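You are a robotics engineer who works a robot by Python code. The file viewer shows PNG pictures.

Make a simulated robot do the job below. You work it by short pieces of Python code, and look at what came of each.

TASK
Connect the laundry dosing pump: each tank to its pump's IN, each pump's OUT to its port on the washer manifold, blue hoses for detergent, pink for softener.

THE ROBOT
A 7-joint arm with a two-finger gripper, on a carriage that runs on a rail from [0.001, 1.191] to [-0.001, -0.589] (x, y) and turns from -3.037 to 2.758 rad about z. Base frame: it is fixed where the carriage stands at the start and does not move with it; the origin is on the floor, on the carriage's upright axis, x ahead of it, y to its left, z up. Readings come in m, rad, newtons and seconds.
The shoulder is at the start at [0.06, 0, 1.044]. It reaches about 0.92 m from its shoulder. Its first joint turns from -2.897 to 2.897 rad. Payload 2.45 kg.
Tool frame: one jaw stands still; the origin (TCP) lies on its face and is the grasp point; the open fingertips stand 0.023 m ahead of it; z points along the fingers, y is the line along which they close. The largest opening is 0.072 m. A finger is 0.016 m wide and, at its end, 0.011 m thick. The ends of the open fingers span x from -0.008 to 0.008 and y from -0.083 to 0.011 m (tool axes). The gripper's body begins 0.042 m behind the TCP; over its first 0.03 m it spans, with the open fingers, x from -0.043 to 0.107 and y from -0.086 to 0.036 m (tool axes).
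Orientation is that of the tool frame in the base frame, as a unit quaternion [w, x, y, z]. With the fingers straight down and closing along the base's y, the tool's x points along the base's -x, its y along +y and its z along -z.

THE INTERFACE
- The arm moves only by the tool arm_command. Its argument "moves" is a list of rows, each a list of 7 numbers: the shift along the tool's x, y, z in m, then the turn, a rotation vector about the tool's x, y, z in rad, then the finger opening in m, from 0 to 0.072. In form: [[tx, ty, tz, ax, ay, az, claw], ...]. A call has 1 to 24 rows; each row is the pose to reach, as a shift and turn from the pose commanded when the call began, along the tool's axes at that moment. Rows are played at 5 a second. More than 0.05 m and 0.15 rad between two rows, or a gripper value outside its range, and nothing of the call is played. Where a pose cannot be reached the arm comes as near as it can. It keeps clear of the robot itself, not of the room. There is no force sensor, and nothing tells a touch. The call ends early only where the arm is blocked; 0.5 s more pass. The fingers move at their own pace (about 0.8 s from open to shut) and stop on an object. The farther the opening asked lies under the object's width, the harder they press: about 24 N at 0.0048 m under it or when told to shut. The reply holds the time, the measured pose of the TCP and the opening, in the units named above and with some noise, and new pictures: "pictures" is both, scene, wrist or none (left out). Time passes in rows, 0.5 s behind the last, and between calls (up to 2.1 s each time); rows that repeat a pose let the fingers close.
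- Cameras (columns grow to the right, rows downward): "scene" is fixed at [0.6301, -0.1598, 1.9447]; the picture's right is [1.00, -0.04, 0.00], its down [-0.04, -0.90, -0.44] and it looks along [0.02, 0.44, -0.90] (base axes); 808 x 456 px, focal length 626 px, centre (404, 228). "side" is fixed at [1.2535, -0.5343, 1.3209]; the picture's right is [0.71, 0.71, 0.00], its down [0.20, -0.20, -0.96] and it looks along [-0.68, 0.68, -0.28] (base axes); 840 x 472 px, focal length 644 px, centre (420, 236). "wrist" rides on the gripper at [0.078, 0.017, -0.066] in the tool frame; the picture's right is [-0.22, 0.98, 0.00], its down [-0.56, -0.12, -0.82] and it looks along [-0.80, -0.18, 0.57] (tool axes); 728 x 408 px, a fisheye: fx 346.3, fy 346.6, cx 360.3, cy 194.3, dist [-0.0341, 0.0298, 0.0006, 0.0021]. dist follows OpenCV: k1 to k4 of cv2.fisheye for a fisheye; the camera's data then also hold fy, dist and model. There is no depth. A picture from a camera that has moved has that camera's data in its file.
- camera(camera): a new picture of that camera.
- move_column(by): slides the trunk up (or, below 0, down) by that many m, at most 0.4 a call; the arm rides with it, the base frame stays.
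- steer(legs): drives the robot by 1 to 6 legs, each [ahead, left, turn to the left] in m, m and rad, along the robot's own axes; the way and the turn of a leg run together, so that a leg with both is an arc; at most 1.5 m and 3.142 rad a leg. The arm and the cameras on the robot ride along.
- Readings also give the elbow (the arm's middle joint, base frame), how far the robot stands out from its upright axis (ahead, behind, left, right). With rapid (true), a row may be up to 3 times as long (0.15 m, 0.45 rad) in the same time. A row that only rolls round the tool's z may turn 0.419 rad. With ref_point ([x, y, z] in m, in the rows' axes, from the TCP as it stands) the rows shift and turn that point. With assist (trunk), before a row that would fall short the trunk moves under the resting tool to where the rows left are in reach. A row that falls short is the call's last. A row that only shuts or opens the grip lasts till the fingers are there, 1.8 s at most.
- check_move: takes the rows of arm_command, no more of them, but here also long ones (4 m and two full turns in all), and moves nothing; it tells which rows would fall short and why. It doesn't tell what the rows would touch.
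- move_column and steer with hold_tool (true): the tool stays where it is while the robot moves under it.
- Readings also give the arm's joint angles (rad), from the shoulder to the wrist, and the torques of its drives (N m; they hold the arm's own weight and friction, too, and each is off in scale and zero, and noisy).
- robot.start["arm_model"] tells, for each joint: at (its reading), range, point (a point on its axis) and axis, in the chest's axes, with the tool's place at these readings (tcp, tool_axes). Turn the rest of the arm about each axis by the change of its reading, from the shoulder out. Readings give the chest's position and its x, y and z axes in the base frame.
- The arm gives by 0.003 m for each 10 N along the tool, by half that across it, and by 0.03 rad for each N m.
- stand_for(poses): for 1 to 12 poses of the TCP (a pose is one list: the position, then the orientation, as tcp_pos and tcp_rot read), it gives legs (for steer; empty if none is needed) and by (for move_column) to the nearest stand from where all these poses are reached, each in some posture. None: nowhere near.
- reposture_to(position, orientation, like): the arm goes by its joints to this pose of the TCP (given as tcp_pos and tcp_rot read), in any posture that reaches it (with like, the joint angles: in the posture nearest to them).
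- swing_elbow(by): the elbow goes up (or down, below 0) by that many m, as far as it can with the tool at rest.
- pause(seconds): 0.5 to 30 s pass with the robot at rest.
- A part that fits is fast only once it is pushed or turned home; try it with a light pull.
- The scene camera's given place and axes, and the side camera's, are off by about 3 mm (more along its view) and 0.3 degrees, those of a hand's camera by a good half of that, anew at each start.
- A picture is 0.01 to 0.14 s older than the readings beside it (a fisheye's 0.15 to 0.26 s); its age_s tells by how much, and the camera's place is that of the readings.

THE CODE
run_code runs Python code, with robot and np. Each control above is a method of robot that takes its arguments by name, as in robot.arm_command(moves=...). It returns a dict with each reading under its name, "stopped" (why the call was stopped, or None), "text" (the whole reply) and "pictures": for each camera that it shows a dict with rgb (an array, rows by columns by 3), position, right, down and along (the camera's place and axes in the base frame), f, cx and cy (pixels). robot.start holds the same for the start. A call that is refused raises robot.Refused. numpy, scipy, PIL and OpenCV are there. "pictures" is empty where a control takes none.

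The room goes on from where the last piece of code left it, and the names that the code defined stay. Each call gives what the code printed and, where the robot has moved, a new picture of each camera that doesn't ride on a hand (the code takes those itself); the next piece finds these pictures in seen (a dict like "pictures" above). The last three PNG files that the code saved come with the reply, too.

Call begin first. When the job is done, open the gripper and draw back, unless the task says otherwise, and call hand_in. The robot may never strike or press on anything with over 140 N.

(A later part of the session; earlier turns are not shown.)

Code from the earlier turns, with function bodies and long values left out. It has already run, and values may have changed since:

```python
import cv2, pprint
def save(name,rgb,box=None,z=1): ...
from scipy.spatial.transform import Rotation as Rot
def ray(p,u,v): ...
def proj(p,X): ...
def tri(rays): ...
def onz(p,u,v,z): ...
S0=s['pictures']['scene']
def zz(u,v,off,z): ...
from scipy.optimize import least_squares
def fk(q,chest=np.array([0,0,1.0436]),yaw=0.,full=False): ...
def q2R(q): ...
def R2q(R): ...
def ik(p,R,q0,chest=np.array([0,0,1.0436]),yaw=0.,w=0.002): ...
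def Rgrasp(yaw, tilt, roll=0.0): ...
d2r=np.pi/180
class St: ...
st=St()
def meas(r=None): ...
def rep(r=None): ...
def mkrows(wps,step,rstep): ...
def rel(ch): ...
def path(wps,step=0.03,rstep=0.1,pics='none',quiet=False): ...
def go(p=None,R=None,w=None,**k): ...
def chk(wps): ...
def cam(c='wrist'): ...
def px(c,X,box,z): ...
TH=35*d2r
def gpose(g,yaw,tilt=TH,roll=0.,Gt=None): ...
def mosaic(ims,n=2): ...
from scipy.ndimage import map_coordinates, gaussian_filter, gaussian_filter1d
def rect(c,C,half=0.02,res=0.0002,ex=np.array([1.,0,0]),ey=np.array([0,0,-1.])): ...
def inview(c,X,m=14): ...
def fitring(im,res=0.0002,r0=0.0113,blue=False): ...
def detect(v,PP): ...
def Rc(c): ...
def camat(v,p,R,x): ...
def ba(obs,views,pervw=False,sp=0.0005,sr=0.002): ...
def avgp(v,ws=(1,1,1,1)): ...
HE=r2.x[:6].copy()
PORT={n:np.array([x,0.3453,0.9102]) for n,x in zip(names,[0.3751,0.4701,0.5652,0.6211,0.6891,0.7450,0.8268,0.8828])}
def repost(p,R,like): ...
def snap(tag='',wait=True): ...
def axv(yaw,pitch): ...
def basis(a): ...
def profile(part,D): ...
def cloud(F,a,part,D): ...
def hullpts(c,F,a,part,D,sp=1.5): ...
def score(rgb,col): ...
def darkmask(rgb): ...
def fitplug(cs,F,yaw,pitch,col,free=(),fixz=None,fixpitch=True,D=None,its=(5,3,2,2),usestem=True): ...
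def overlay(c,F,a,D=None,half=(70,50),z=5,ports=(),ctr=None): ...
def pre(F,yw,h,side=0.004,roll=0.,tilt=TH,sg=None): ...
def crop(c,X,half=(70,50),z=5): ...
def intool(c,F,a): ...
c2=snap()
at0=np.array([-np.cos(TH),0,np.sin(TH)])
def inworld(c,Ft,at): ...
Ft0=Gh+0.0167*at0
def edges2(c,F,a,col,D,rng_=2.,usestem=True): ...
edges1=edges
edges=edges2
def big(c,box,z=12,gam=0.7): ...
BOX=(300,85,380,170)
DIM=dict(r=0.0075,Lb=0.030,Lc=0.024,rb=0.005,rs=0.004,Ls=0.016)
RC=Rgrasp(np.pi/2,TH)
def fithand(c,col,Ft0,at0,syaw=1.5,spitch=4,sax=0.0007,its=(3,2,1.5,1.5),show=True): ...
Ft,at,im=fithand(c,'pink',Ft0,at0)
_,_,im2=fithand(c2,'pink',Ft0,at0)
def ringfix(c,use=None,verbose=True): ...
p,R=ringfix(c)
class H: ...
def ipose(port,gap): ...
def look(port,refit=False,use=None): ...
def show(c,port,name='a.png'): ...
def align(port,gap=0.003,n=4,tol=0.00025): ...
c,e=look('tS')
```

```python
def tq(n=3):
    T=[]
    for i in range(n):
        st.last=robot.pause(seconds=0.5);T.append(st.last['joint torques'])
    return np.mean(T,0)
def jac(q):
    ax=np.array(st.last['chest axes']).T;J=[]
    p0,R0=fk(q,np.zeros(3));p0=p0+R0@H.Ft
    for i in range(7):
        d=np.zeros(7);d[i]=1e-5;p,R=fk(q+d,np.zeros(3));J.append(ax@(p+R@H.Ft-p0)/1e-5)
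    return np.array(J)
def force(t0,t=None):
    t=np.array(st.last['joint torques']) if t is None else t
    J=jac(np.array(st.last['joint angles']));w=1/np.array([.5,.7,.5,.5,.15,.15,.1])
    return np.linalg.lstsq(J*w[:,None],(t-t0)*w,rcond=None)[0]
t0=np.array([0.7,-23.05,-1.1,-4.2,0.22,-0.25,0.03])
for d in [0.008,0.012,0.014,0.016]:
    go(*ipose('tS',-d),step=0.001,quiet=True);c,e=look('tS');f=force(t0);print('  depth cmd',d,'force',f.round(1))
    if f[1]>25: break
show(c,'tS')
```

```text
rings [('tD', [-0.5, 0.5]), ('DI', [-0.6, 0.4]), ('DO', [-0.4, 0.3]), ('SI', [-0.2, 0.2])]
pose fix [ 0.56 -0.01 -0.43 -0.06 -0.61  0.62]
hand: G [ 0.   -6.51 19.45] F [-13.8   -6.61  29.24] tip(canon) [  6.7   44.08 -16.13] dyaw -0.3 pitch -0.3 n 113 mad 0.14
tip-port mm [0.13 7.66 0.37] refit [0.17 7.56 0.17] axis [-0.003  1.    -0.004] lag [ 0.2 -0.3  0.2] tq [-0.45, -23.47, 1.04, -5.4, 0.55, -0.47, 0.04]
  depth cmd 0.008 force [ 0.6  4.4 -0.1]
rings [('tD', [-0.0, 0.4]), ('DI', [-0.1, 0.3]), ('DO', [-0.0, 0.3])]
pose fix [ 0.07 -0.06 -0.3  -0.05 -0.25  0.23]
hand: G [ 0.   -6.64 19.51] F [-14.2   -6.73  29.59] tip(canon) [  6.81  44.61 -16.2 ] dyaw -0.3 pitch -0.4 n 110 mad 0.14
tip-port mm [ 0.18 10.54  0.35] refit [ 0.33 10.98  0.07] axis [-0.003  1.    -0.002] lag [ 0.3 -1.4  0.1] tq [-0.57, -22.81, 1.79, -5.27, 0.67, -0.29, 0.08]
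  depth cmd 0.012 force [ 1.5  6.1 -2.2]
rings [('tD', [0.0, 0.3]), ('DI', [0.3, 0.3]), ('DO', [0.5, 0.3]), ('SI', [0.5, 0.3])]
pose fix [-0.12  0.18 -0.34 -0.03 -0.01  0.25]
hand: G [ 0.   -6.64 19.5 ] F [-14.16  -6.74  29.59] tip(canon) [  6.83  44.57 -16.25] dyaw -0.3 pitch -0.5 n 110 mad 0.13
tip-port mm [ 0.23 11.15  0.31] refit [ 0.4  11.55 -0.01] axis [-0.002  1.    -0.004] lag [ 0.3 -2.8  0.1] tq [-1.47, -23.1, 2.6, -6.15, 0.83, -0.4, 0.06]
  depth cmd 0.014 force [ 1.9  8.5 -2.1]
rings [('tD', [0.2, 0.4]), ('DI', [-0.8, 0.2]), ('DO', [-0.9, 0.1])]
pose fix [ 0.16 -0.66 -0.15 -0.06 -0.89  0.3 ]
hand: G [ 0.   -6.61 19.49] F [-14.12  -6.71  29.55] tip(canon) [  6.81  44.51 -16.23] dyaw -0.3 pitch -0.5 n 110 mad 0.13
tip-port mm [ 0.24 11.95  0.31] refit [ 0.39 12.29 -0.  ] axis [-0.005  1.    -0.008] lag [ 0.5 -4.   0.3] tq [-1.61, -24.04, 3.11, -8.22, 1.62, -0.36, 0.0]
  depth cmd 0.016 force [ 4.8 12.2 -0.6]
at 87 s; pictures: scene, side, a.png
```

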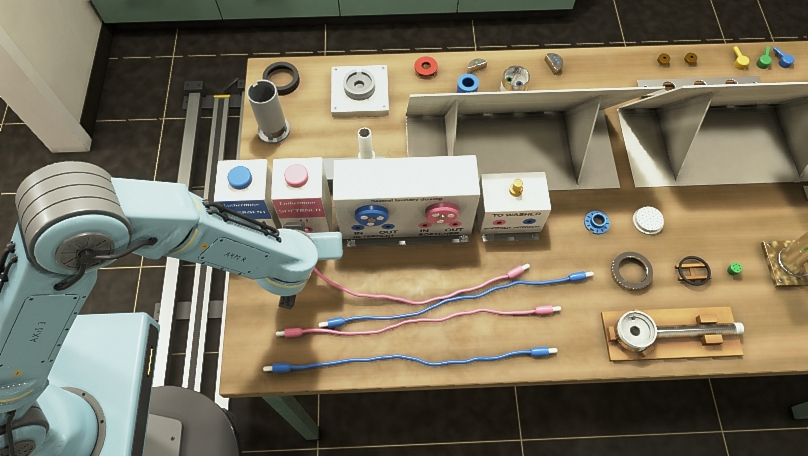

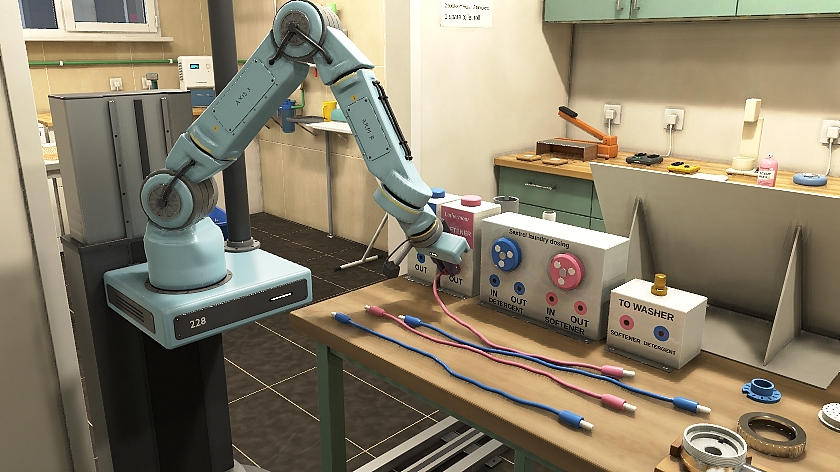

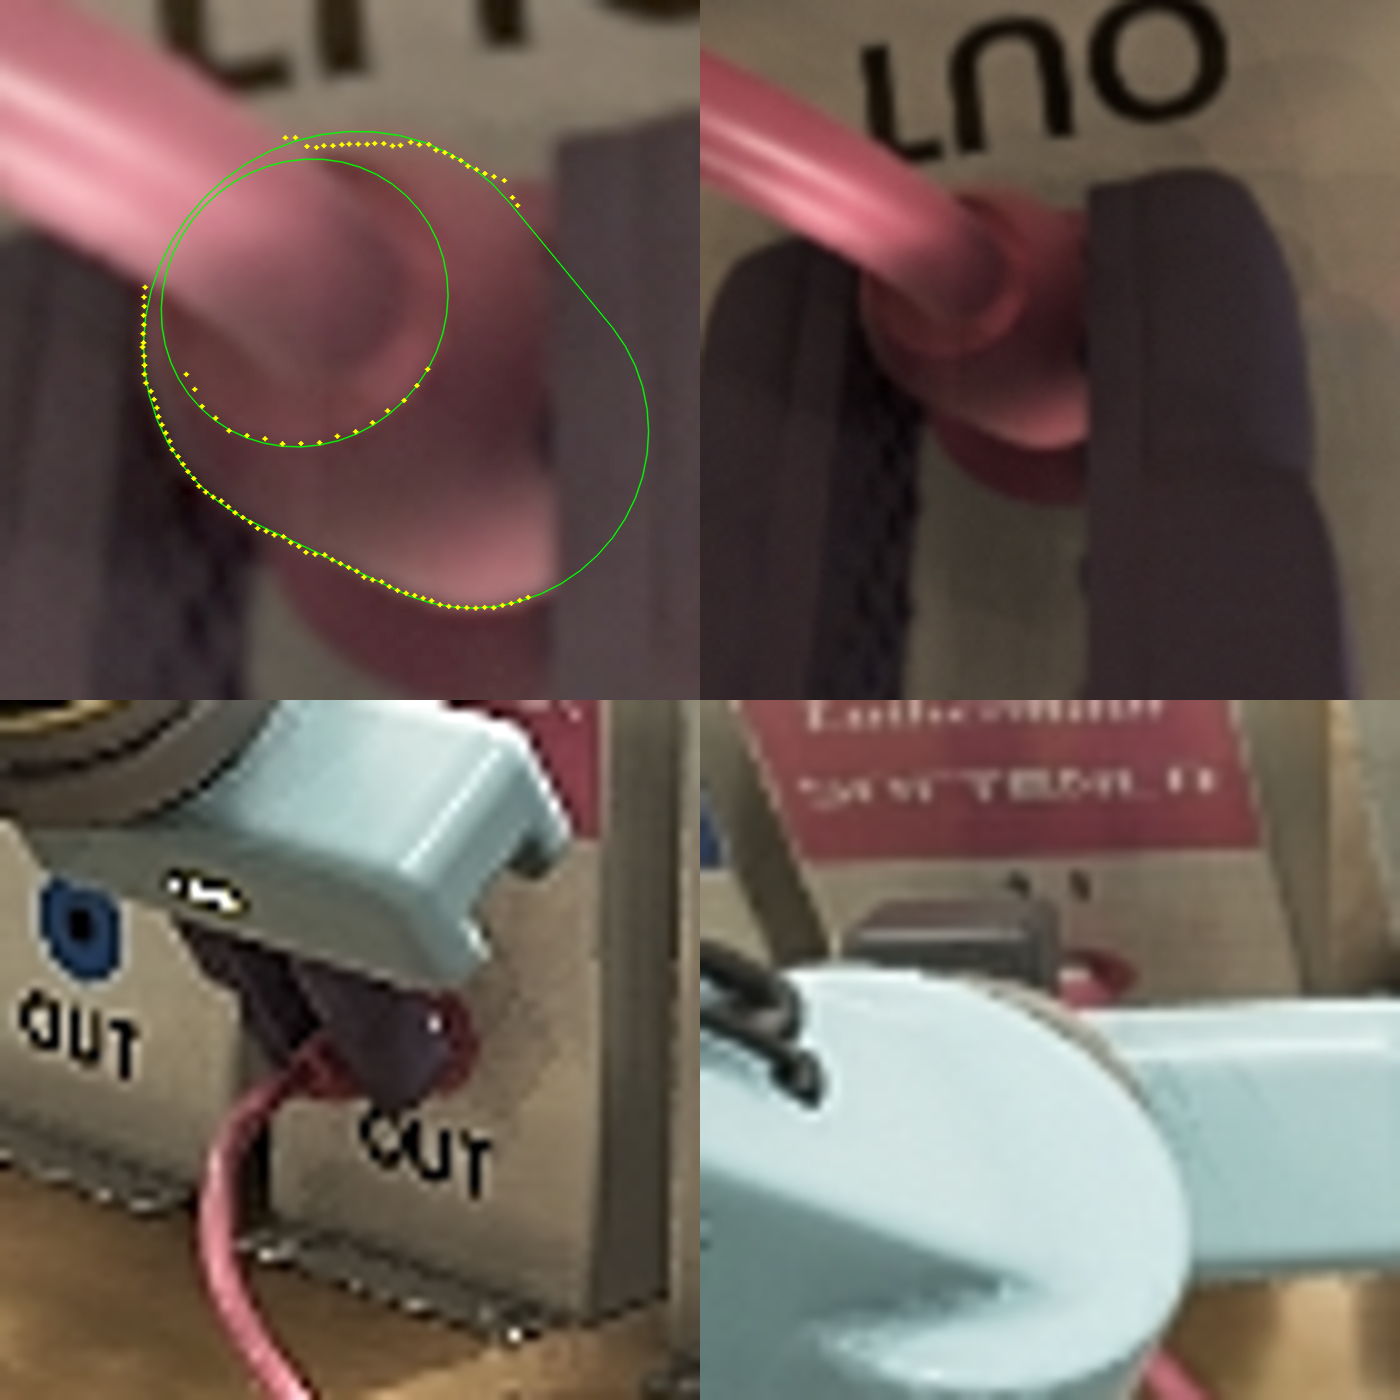

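```python
for d in [0.018,0.020,0.022,0.024]:
    go(*ipose('tS',-d),step=0.001,quiet=True);c,e=look('tS');f=force(t0);print('  depth cmd',d,'force',f.round(1))
    if f[1]>26 or e[1]>0.0158: break
show(c,'tS')
```

```text
rings [('tD', [-0.2, -0.5]), ('DI', [-0.5, -0.5]), ('DO', [-0.2, -0.6])]
pose fix [ 0.27 -0.15  0.57  0.06  0.01  0.38]
hand: G [ 0.   -6.62 19.5 ] F [-14.15  -6.7   29.58] tip(canon) [  6.77  44.56 -16.24] dyaw -0.3 pitch -0.4 n 111 mad 0.12
tip-port mm [ 0.18 12.59  0.29] refit [ 0.29 12.98 -0.03] axis [-0.     1.    -0.009] lag [ 0.2 -5.3  0.3] tq [-2.7, -24.66, 4.59, -8.5, 1.6, -0.61, -0.03]
  depth cmd 0.018 force [ 3.9 14.2 -0.2]
rings [('tD', [-0.3, -0.5]), ('DI', [-0.5, -0.5]), ('DO', [-0.4, -0.6]), ('SI', [-0.5, -0.6])]
pose fix [ 0.33 -0.08  0.52  0.05 -0.33 -0.03]
hand: G [ 0.   -6.5  19.45] F [-13.8   -6.58  29.25] tip(canon) [  6.66  44.08 -16.15] dyaw -0.3 pitch -0.4 n 116 mad 0.11
tip-port mm [ 0.25 15.76  0.24] refit [ 0.26 15.67  0.01] axis [ 0.004  1.    -0.004] lag [ 0.1 -4.1  0.1] tq [-2.35, -23.16, 4.24, -6.04, 0.86, -0.7, 0.04]
  depth cmd 0.02 force [ 0.8 10.6 -2.4]
rings [('tD', [-0.3, -0.0]), ('DI', [-0.5, -0.2]), ('DO', [-0.4, -0.2])]
pose fix [ 0.39 -0.1   0.13  0.01 -0.62  0.19]
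hand: G [ 0.   -6.47 19.43] F [-13.8   -6.54  29.25] tip(canon) [  6.6   44.08 -16.17] dyaw -0.2 pitch -0.4 n 115 mad 0.11
tip-port mm [ 0.25 16.59  0.23] refit [ 0.2  16.5  -0.02] axis [ 0.001  1.    -0.007] lag [ 0.2 -5.3  0.2] tq [-2.18, -24.65, 4.16, -8.18, 1.5, -0.57, -0.01]
  depth cmd 0.022 force [ 3.6 12.9  0. ]
at 90 s; pictures: scene, side, a.png
```

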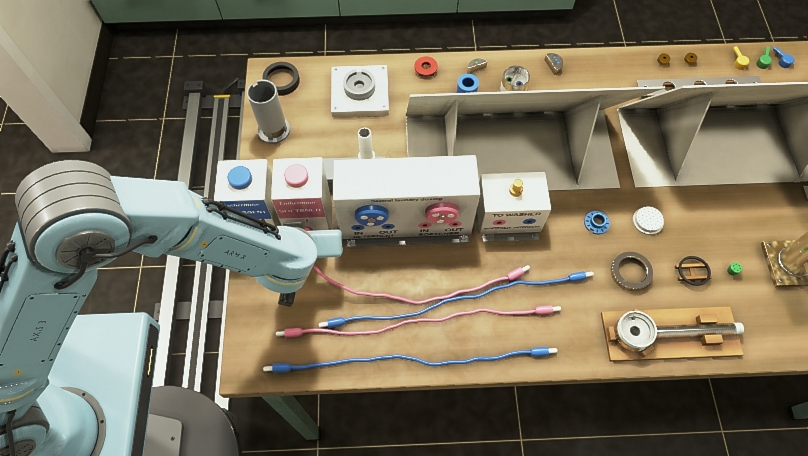

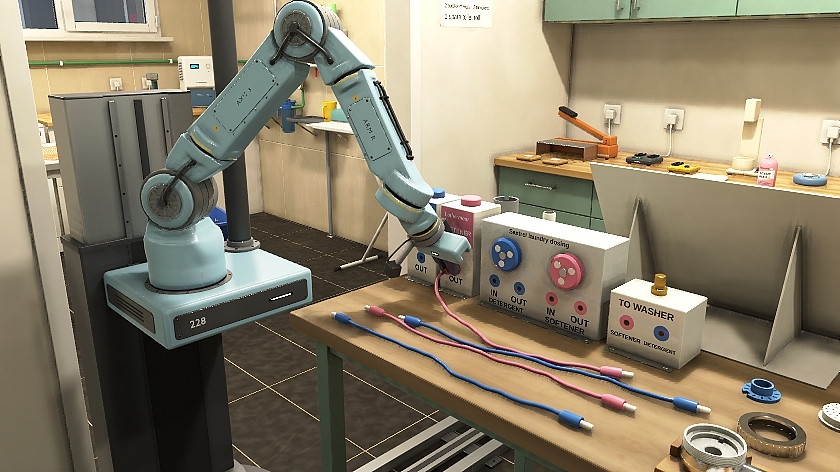

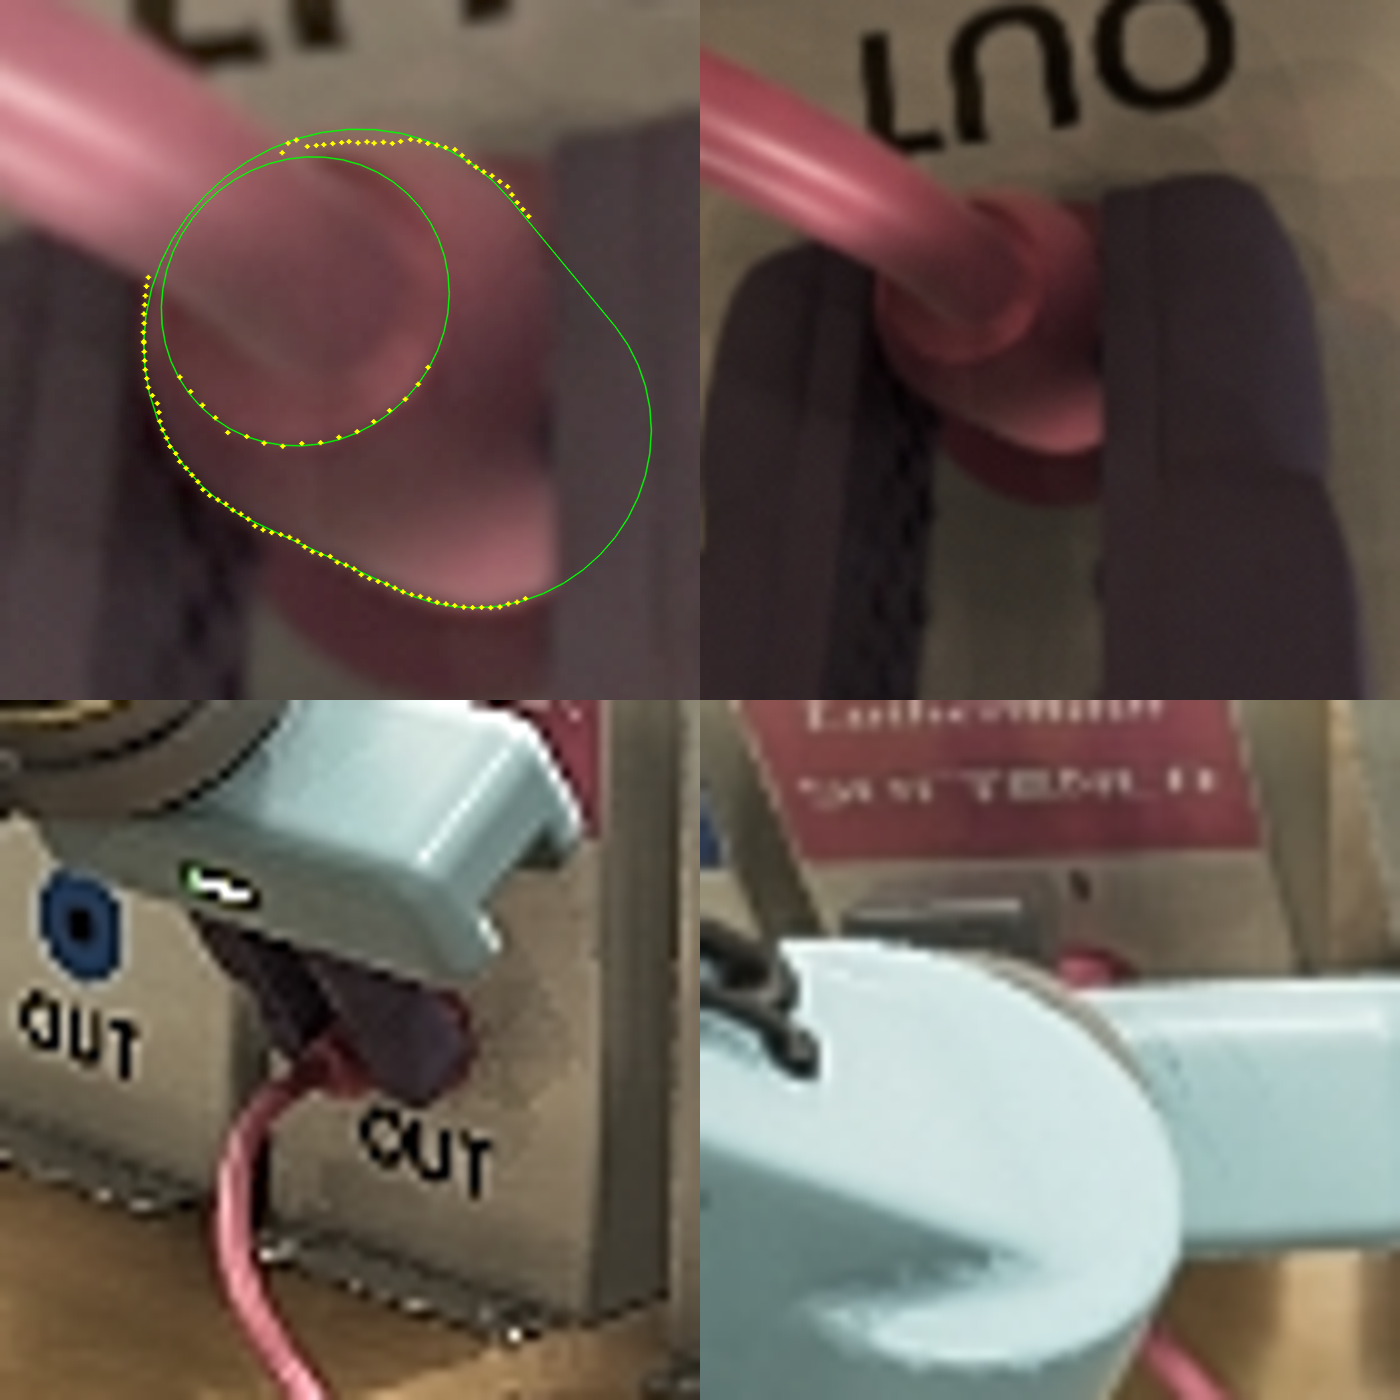

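```python
for d in [0.024,0.0165,0.014,0.0165]:
    go(*ipose('tS',-d),step=0.0015,quiet=True);c,e=look('tS');f=force(t0);print('  depth cmd',d,'force',f.round(1))
```

```text
rings [('tD', [-0.0, -0.1]), ('DI', [-0.6, -0.1]), ('DO', [-0.6, -0.1])]
pose fix [ 0.26 -0.34  0.2  -0.    0.02  0.19]
hand: G [ 0.   -6.47 19.43] F [-13.79  -6.53  29.25] tip(canon) [  6.59  44.08 -16.17] dyaw -0.2 pitch -0.4 n 115 mad 0.12
tip-port mm [ 0.24 16.66  0.2 ] refit [ 0.18 16.57 -0.05] axis [ 0.003  1.    -0.008] lag [ 0.1 -7.2  0.2] tq [-2.97, -25.16, 5.9, -9.36, 1.9, -0.67, 0.04]
  depth cmd 0.024 force [ 4.7 16.8  0. ]
rings [('tD', [-0.5, 0.2]), ('DI', [-0.4, 0.1]), ('DO', [-0.1, 0.0])]
pose fix [ 0.48  0.13 -0.15 -0.01 -0.46  0.36]
hand: G [-0.   -6.52 19.44] F [-13.87  -6.58  29.3 ] tip(canon) [  6.64  44.17 -16.17] dyaw -0.2 pitch -0.4 n 115 mad 0.13
tip-port mm [ 0.17 16.64  0.26] refit [ 0.16 16.65  0.02] axis [-0.     1.     0.001] lag [ 0.2  0.1 -0.2] tq [1.46, -22.87, -1.91, -3.46, -0.08, -0.19, 0.0]
  depth cmd 0.0165 force [-0.9 -2.7  0.2]
rings [('tD', [-0.7, 0.2]), ('DI', [-0.8, -0.1]), ('DO', [-0.7, -0.2])]
pose fix [ 0.71 -0.01 -0.06 -0.01 -1.34  0.08]
hand: G [ 0.   -6.52 19.42] F [-13.8   -6.55  29.22] tip(canon) [  6.59  44.06 -16.13] dyaw -0.1 pitch -0.4 n 115 mad 0.13
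tip-port mm [ 0.2  16.54  0.29] refit [ 0.14 16.43  0.09] axis [0.    1.    0.004] lag [ 0.2  2.5 -0.2] tq [2.22, -21.97, -2.93, -0.96, -1.01, -0.32, -0.06]
  depth cmd 0.014 force [-4.9 -8.5 -0.1]
rings [('tD', [-0.5, 0.1]), ('DI', [-0.3, -0.1]), ('DO', [-0.2, -0.2])]
pose fix [ 0.45  0.14 -0.04  0.01 -1.    0.23]
hand: G [ 0.   -6.53 19.44] F [-13.83  -6.59  29.25] tip(canon) [  6.66  44.1  -16.12] dyaw -0.2 pitch -0.4 n 115 mad 0.13
tip-port mm [ 0.19 16.56  0.28] refit [ 0.2  16.49  0.08] axis [0.002 1.    0.002] lag [ 0.1  0.  -0.2] tq [0.13, -22.37, -1.09, -2.78, -0.48, -0.5, 0.02]
  depth cmd 0.0165 force [-3.2 -2.2 -0.7]
at 96 s; pictures: scene, side
```

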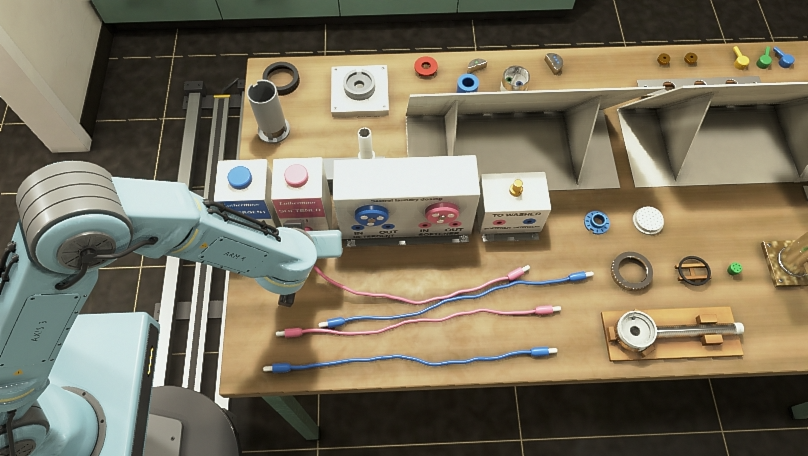

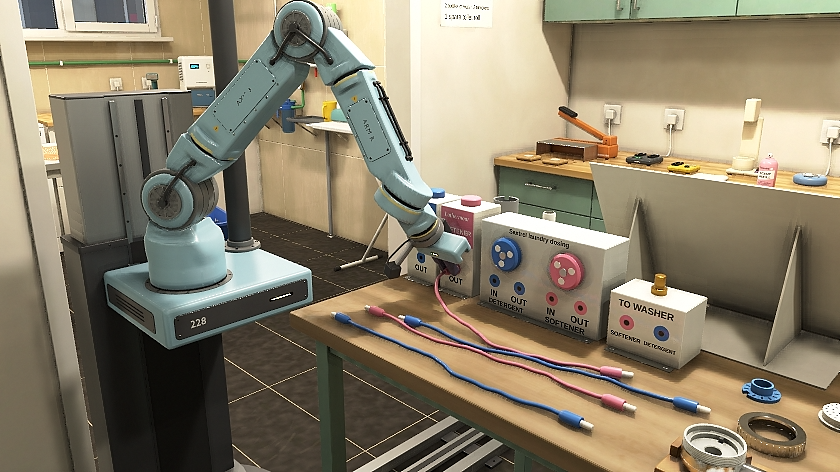

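```python
def release(w=0.028):
    go(w=w,quiet=True);go(st.p+st.R[:,1]*0.004,quiet=True,step=0.004);go(st.p-st.R[:,2]*0.045,step=0.01,quiet=True);go(st.p+[0,-0.03,0.02])
release()
c=snap();Dc=cam('side')
go(*gpose([0.50,0.16,0.96],110*d2r,10*d2r),0.05)
v0=snap()
go(*gpose([0.535,0.165,0.935],170*d2r,10*d2r))
v1=snap()
save('a.png',mosaic([c['rgb'],v0['rgb'],v1['rgb']]));save('b.png',crop(cam('side'),[0.5,0.25,0.88],(120,80),6))
```

```text
t 99.1 tcp [0.4579 0.2616 0.9857] err mm [-2.  -0.2  2.3] rot err [ 0.002 -0.004 -0.004] w 0.0287 q [-0.579, 0.494, -0.264, 2.089, -1.7, -0.871, 1.148] stopped None
t 101.3 tcp [0.4931 0.1544 0.9817] err mm [-0.6  0.4  2. ] rot err [-0.002  0.001 -0.001] w 0.0497 q [-0.665, 0.541, -0.52, 1.958, -2.283, -0.965, 1.244] stopped None
t 104.3 tcp [0.5373 0.156  0.9532] err mm [ 0.3 -0.5 -1.5] rot err [-0.     0.004  0.004] w 0.0497 q [-0.522, 0.688, -0.347, 1.719, -2.482, -1.131, 0.48] stopped None
at 105 s; pictures: scene, side, a.png, b.png
```

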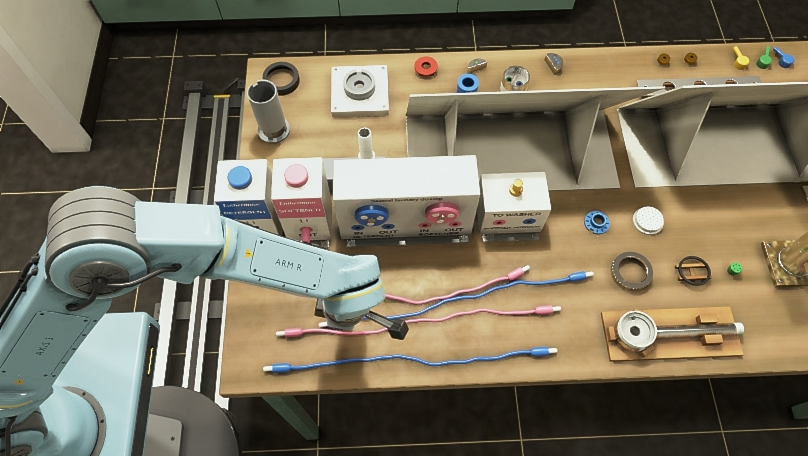

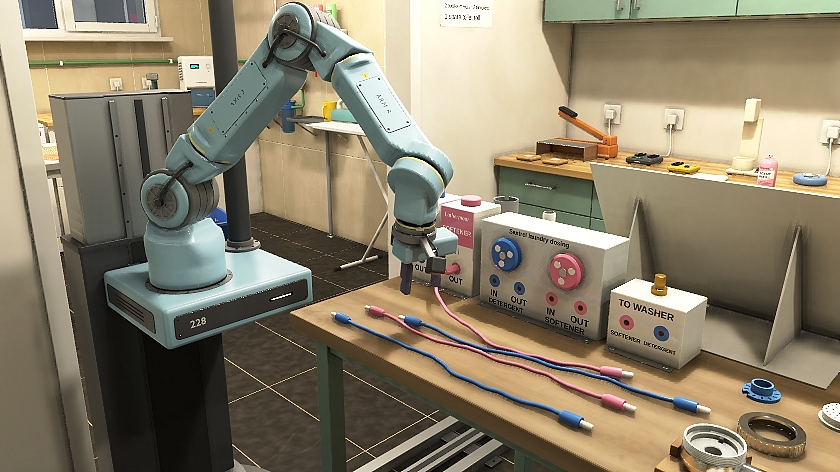

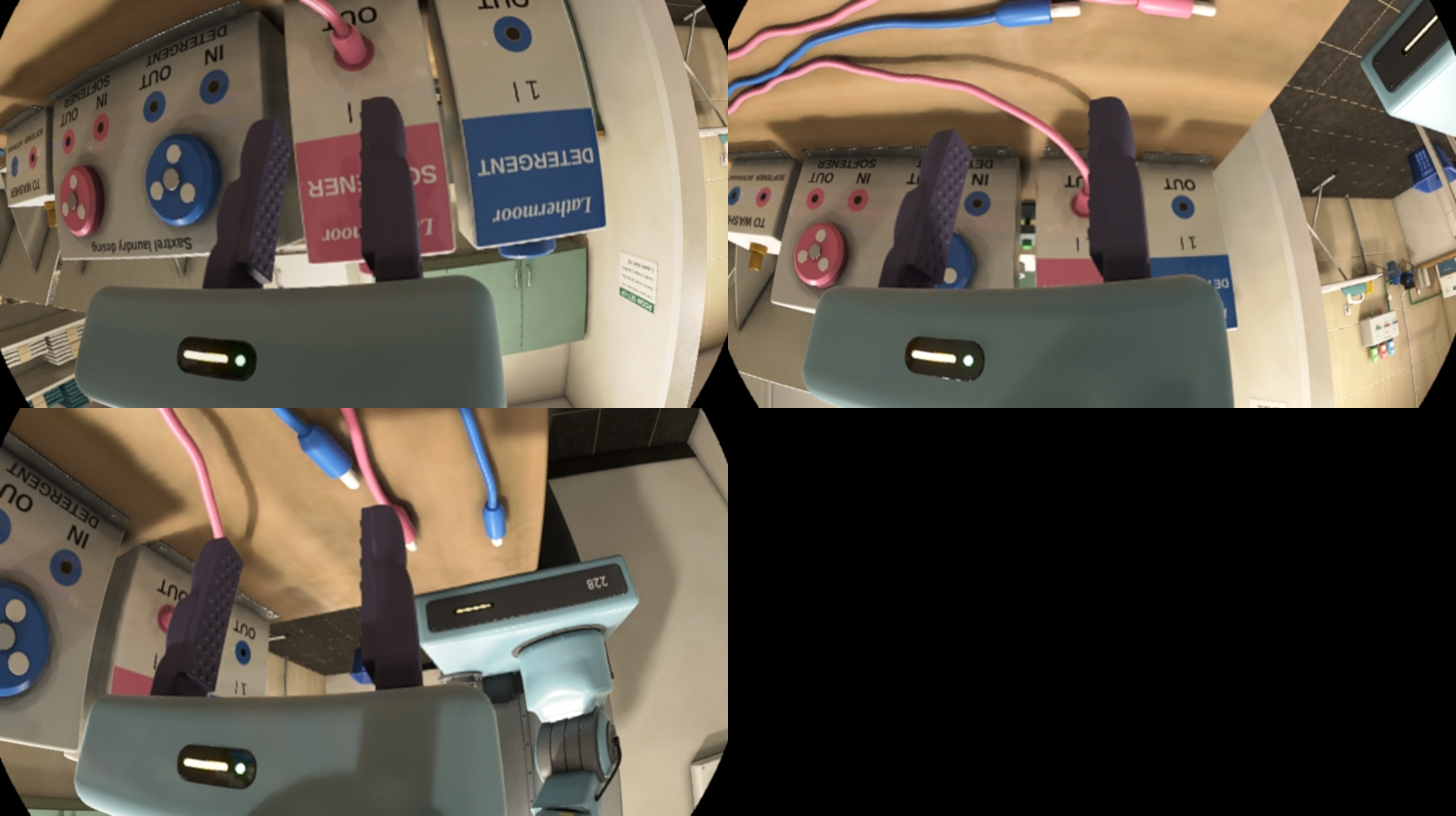

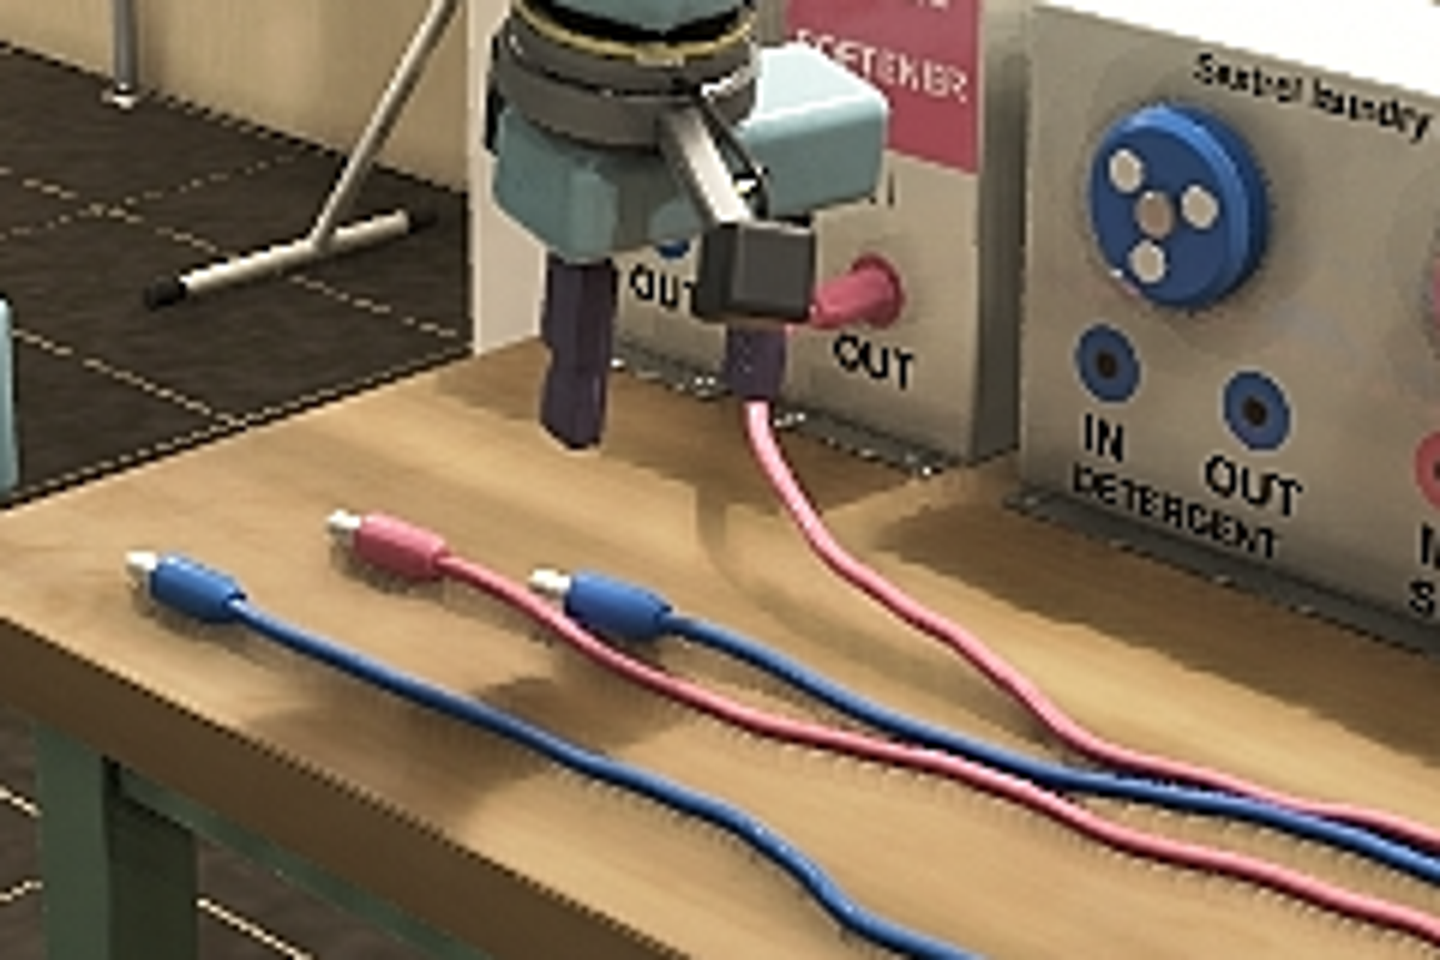

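```python
def ortho(c,x0,x1,y0,y1,z=0.864,res=0.0005,grid=0.02):
    xs=np.arange(x0,x1,res);ys=np.arange(y1,y0,-res);X=np.stack(np.broadcast_arrays(xs[None,:],ys[:,None],z),-1)
    uv=proj(c,X.reshape(-1,3)).reshape(len(ys),len(xs),2).astype(np.float32)
    im=cv2.remap(c['rgb'],uv[...,0],uv[...,1],cv2.INTER_CUBIC)
    for x in np.arange(np.ceil(x0/grid)*grid,x1,grid):
        for y in np.arange(np.ceil(y0/grid)*grid,y1,grid):
            cv2.circle(im,(int(round((x-x0)/res)),int(round((y1-y)/res))),1,(0,0,0),-1)
    for x in np.arange(np.ceil(x0/grid/2)*grid*2,x1,grid*2): cv2.putText(im,'%.2f'%x,(int((x-x0)/res)-18,12),0,0.45,(255,0,0),1)
    for y in np.arange(np.ceil(y0/grid/2)*grid*2,y1,grid*2): cv2.putText(im,'%.2f'%y,(0,int((y1-y)/res)+5),0,0.45,(255,0,0),1)
    return im
def fitp(cs,F,yw,col,**k):
    global edges
    edges=edges1;F,yw,_,_=fitplug(cs,F,yw,0,col,fixz=ZP,its=(7,5,3),**k)
    edges=edges2;F,yw,_,_=fitplug(cs,F,yw,0,col,fixz=ZP,its=(2,1.5),**k)
    return F,yw
ZP=0.8680
Fb,yb=fitp([v0,v1],np.array([0.506,0.177,ZP]),187*d2r,'blue')
Fp,yp=fitp([v0],np.array([0.431,0.162,ZP]),183*d2r,'pink')
save('a.png',mosaic([overlay(v0,Fb,axv(yb,0)),overlay(v1,Fb,axv(yb,0)),overlay(v0,Fp,axv(yp,0)),overlay(v1,Fp,axv(yp,0))]))
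save('b.png',np.hstack([ortho(v1,0.38,0.60,0.08,0.26,0.863,0.0003),ortho(S0,0.38,0.60,0.08,0.26,0.863,0.0003)]))
```

```text
F [0.5069 0.1776 0.868 ] yaw 185.8 pitch -0.0 {} n [64, 66] mad 0.51
F [0.507  0.1776 0.868 ] yaw 186.1 pitch -0.0 {} n [64, 64] mad 0.54
F [0.4312 0.1637 0.868 ] yaw 183.5 pitch -0.0 {} n [62] mad 0.0
F [0.4313 0.1635 0.868 ] yaw 182.7 pitch -0.0 {} n [61] mad 0.01
at 105 s; pictures: a.png, b.png
```

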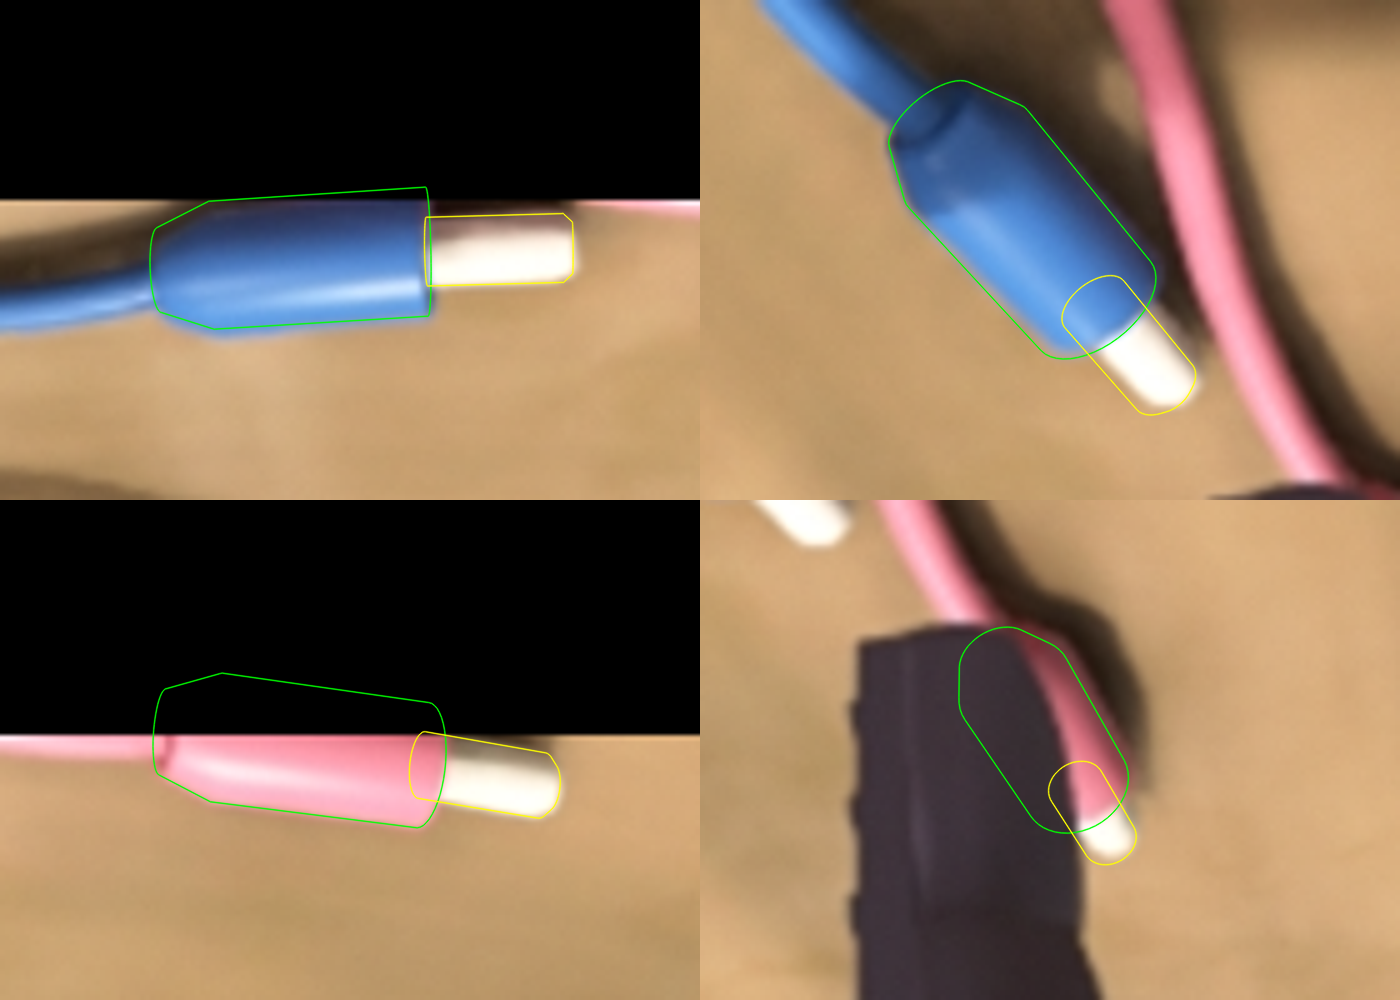

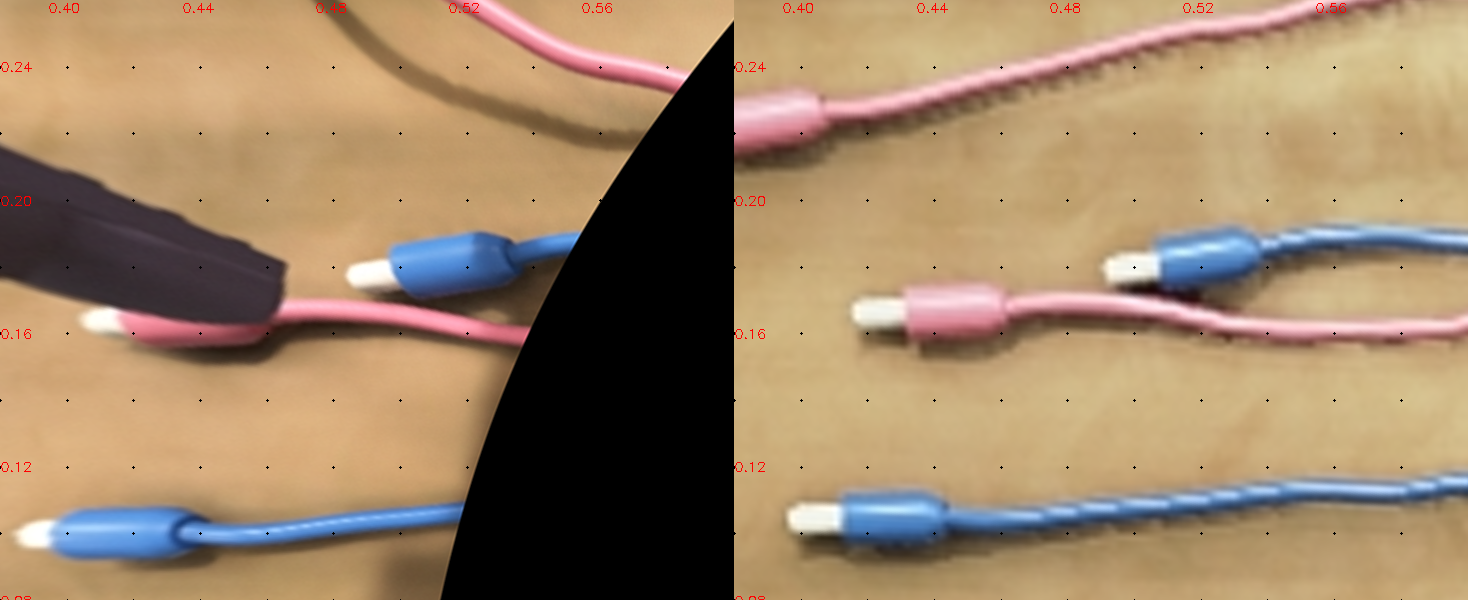

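```python
G=np.array([0,-0.0075,0.0197])
def approach(F,yw,h=0.02,w=0.028):
    path([(*pre(F,yw,0.05),w)],step=0.02,quiet=True);path([(*pre(F,yw,h),w)],step=0.015,quiet=True)
def grasp(F,yw,w=0.028):
    path([(*pre(F,yw,0.006),None),(*pre(F,yw,0.001,0.003),None)],step=0.005,quiet=True)
    path([(*pre(F,yw,0.0,0.0005),None)],step=0.002,quiet=True)
    c0=snap();print('pose err',((c0['pose'][0]-st.p)*1e3).round(1));Ft,at=intool(c0,F,axv(yw,0))
    go(w=0.02,quiet=True);go(w=0.0)
    g=Ft-at*Ft[0]/at[0];sg=(Ft-g)@at
    H.at=at0.copy();H.Ft=np.array([0,-0.0065,g[2]])+at0*sg;H.corr=np.zeros(3);H.roll=0.
def hold(F,yw,roll=0.):
    R=Rgrasp(yw,TH,roll);return np.array(F)-R@H.Ft,R,None
def letgo(w=0.026):
    go(w=w,quiet=True);go(st.p+st.R[:,1]*0.002,quiet=True);go(st.p+[0,0,0.05],step=0.015)
approach(Fp,yp)
c=snap();Fp,yp=fitp([v0,c],Fp,yp,'pink')
save('a.png',overlay(c,Fp,axv(yp,0)))
grasp(Fp,yp)
path([hold(Fp+[0,0,0.012],yp),hold([0.405,0.137,ZP+0.012],184*d2r),hold([0.405,0.137,ZP+0.0007],184*d2r)],step=0.008)
letgo()
go(*gpose([0.535,0.165,0.925],180*d2r,10*d2r),0.05)
v1=snap();save('b.png',v1['rgb'],None,2)
```

```text
F [0.4313 0.1635 0.868 ] yaw 183.9 pitch -0.0 {} n [62, 48] mad 0.24
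F [0.4315 0.1635 0.868 ] yaw 182.7 pitch -0.0 {} n [62, 31] mad 0.07
pose err [-0.7  0.6 -0.5]
in tool F [-13.7   -7.35  28.63] axis [-0.8213  0.0009  0.5706] tilt 34.8 G [ 0.   -7.37 19.11]
t 111.3 tcp [0.4598 0.1579 0.884 ] err mm [-0.4  1.  -0.1] rot err [ 0.002 -0.003 -0.   ] w 0.0137 q [-0.475, 0.848, -0.239, 1.756, -2.417, -1.401, 0.391] stopped None
!!! STOP/short clock: 113.5
tcp_pos: [0.4383, 0.1346, 0.8978]
tcp_rot: [0.005, 0.953, 0.032, -0.3]
width: 0.0
joint angles: [-0.466, 0.787, -0.258, 1.859, -2.449, -1.358, 0.321]
joint torques: [1.44, -4.66, 0.54, 4.62, -0.91, 0.92, 0.07]
elbow: [0.3478, 0.1315, 1.3026]
joints allow a turn about the tool's z of: [2.967, -3.665]
trunk travel left (down, up): [-0.527, 0.063]
robot x, y, heading: [0.0006, 0.0024, -0.002]
stands out: [0.602, 0.228, 1.401, 0.799]
chest position: [-0.0005, -0.0003, 1.0447]
chest axes: [[1.0, 0.0, 0.0009], [0.0, 1.0, 0.0001], [-0.0009, -0.0001, 1.0]]
t 113.5 tcp [0.4383 0.1346 0.8978] err mm [ 5.3  2.2 13.4] rot err [ 0.01  -0.001 -0.006] w 0.0 q [-0.466, 0.787, -0.258, 1.859, -2.449, -1.358, 0.321] stopped None
Traceback (most recent call last):
  File "code30", line 20, in <module>
    path([hold(Fp+[0,0,0.012],yp),hold([0.405,0.137,ZP+0.012],184*d2r),hold([0.405,0.137,ZP+0.0007],184*d2r)],step=0.008)
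    ~~~~^^^^^^^^^^^^^^^^^^^^^^^^^^^^^^^^^^^^^^^^^^^^^^^^^^^^^^^^^^^^^^^^^^^^^^^^^^^^^^^^^^^^^^^^^^^^^^^^^^^^^^^^^^^^^^^^^
  File "code5", line 32, in path
    print('!!! STOP/short',r['text']); rep(r); st.p,st.R=p,R; raise RuntimeError('stopped')
                                                              ^^^^^^^^^^^^^^^^^^^^^^^^^^^^^
RuntimeError: stopped
at 114 s; pictures: scene, side, a.png
```

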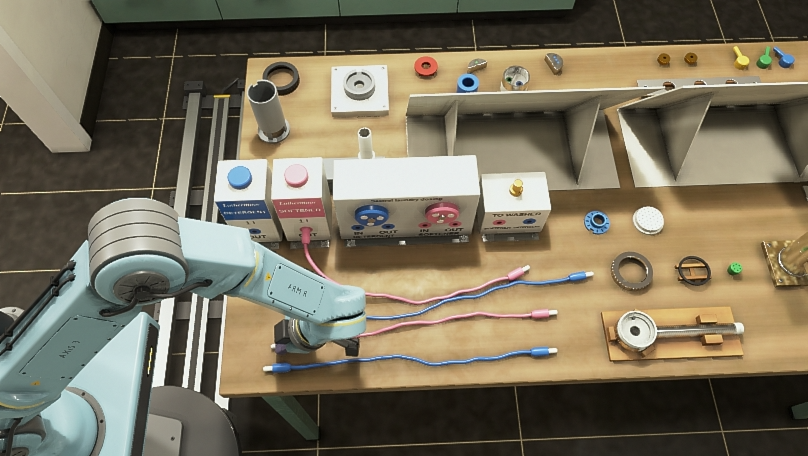

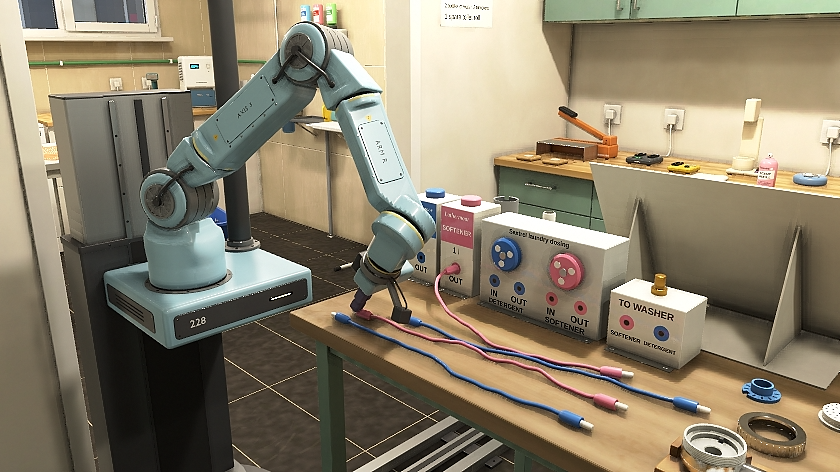

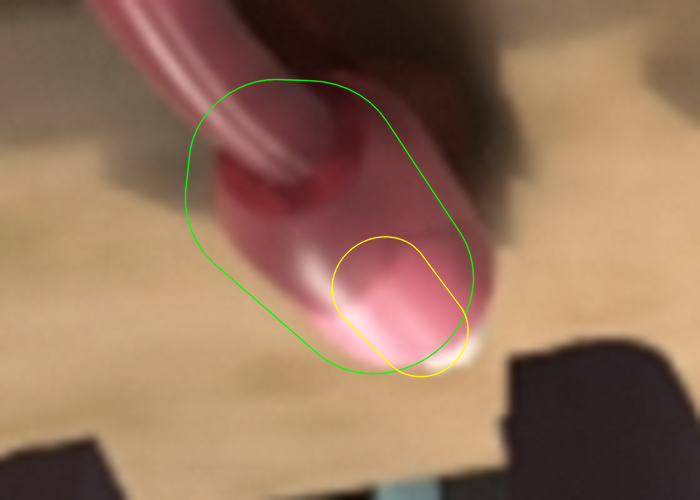

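```python
st.p,st.R,_=hold([0.405,0.137,ZP+0.0007],184*d2r)
go(st.p+[0,0,0.05],step=0.025)
c=snap();save('a.png',c['rgb'],None,2);save('b.png',crop(cam('side'),[0.45,0.15,0.88],(100,60),7))
```

```text
t 114.4 tcp [0.4311 0.1339 0.9346] err mm [-1.9  1.5  0.2] rot err [-0.002  0.001 -0.002] w 0.0 q [-0.487, 0.705, -0.278, 1.878, -2.447, -1.438, 0.379] stopped None
at 115 s; pictures: scene, side, a.png, b.png
```

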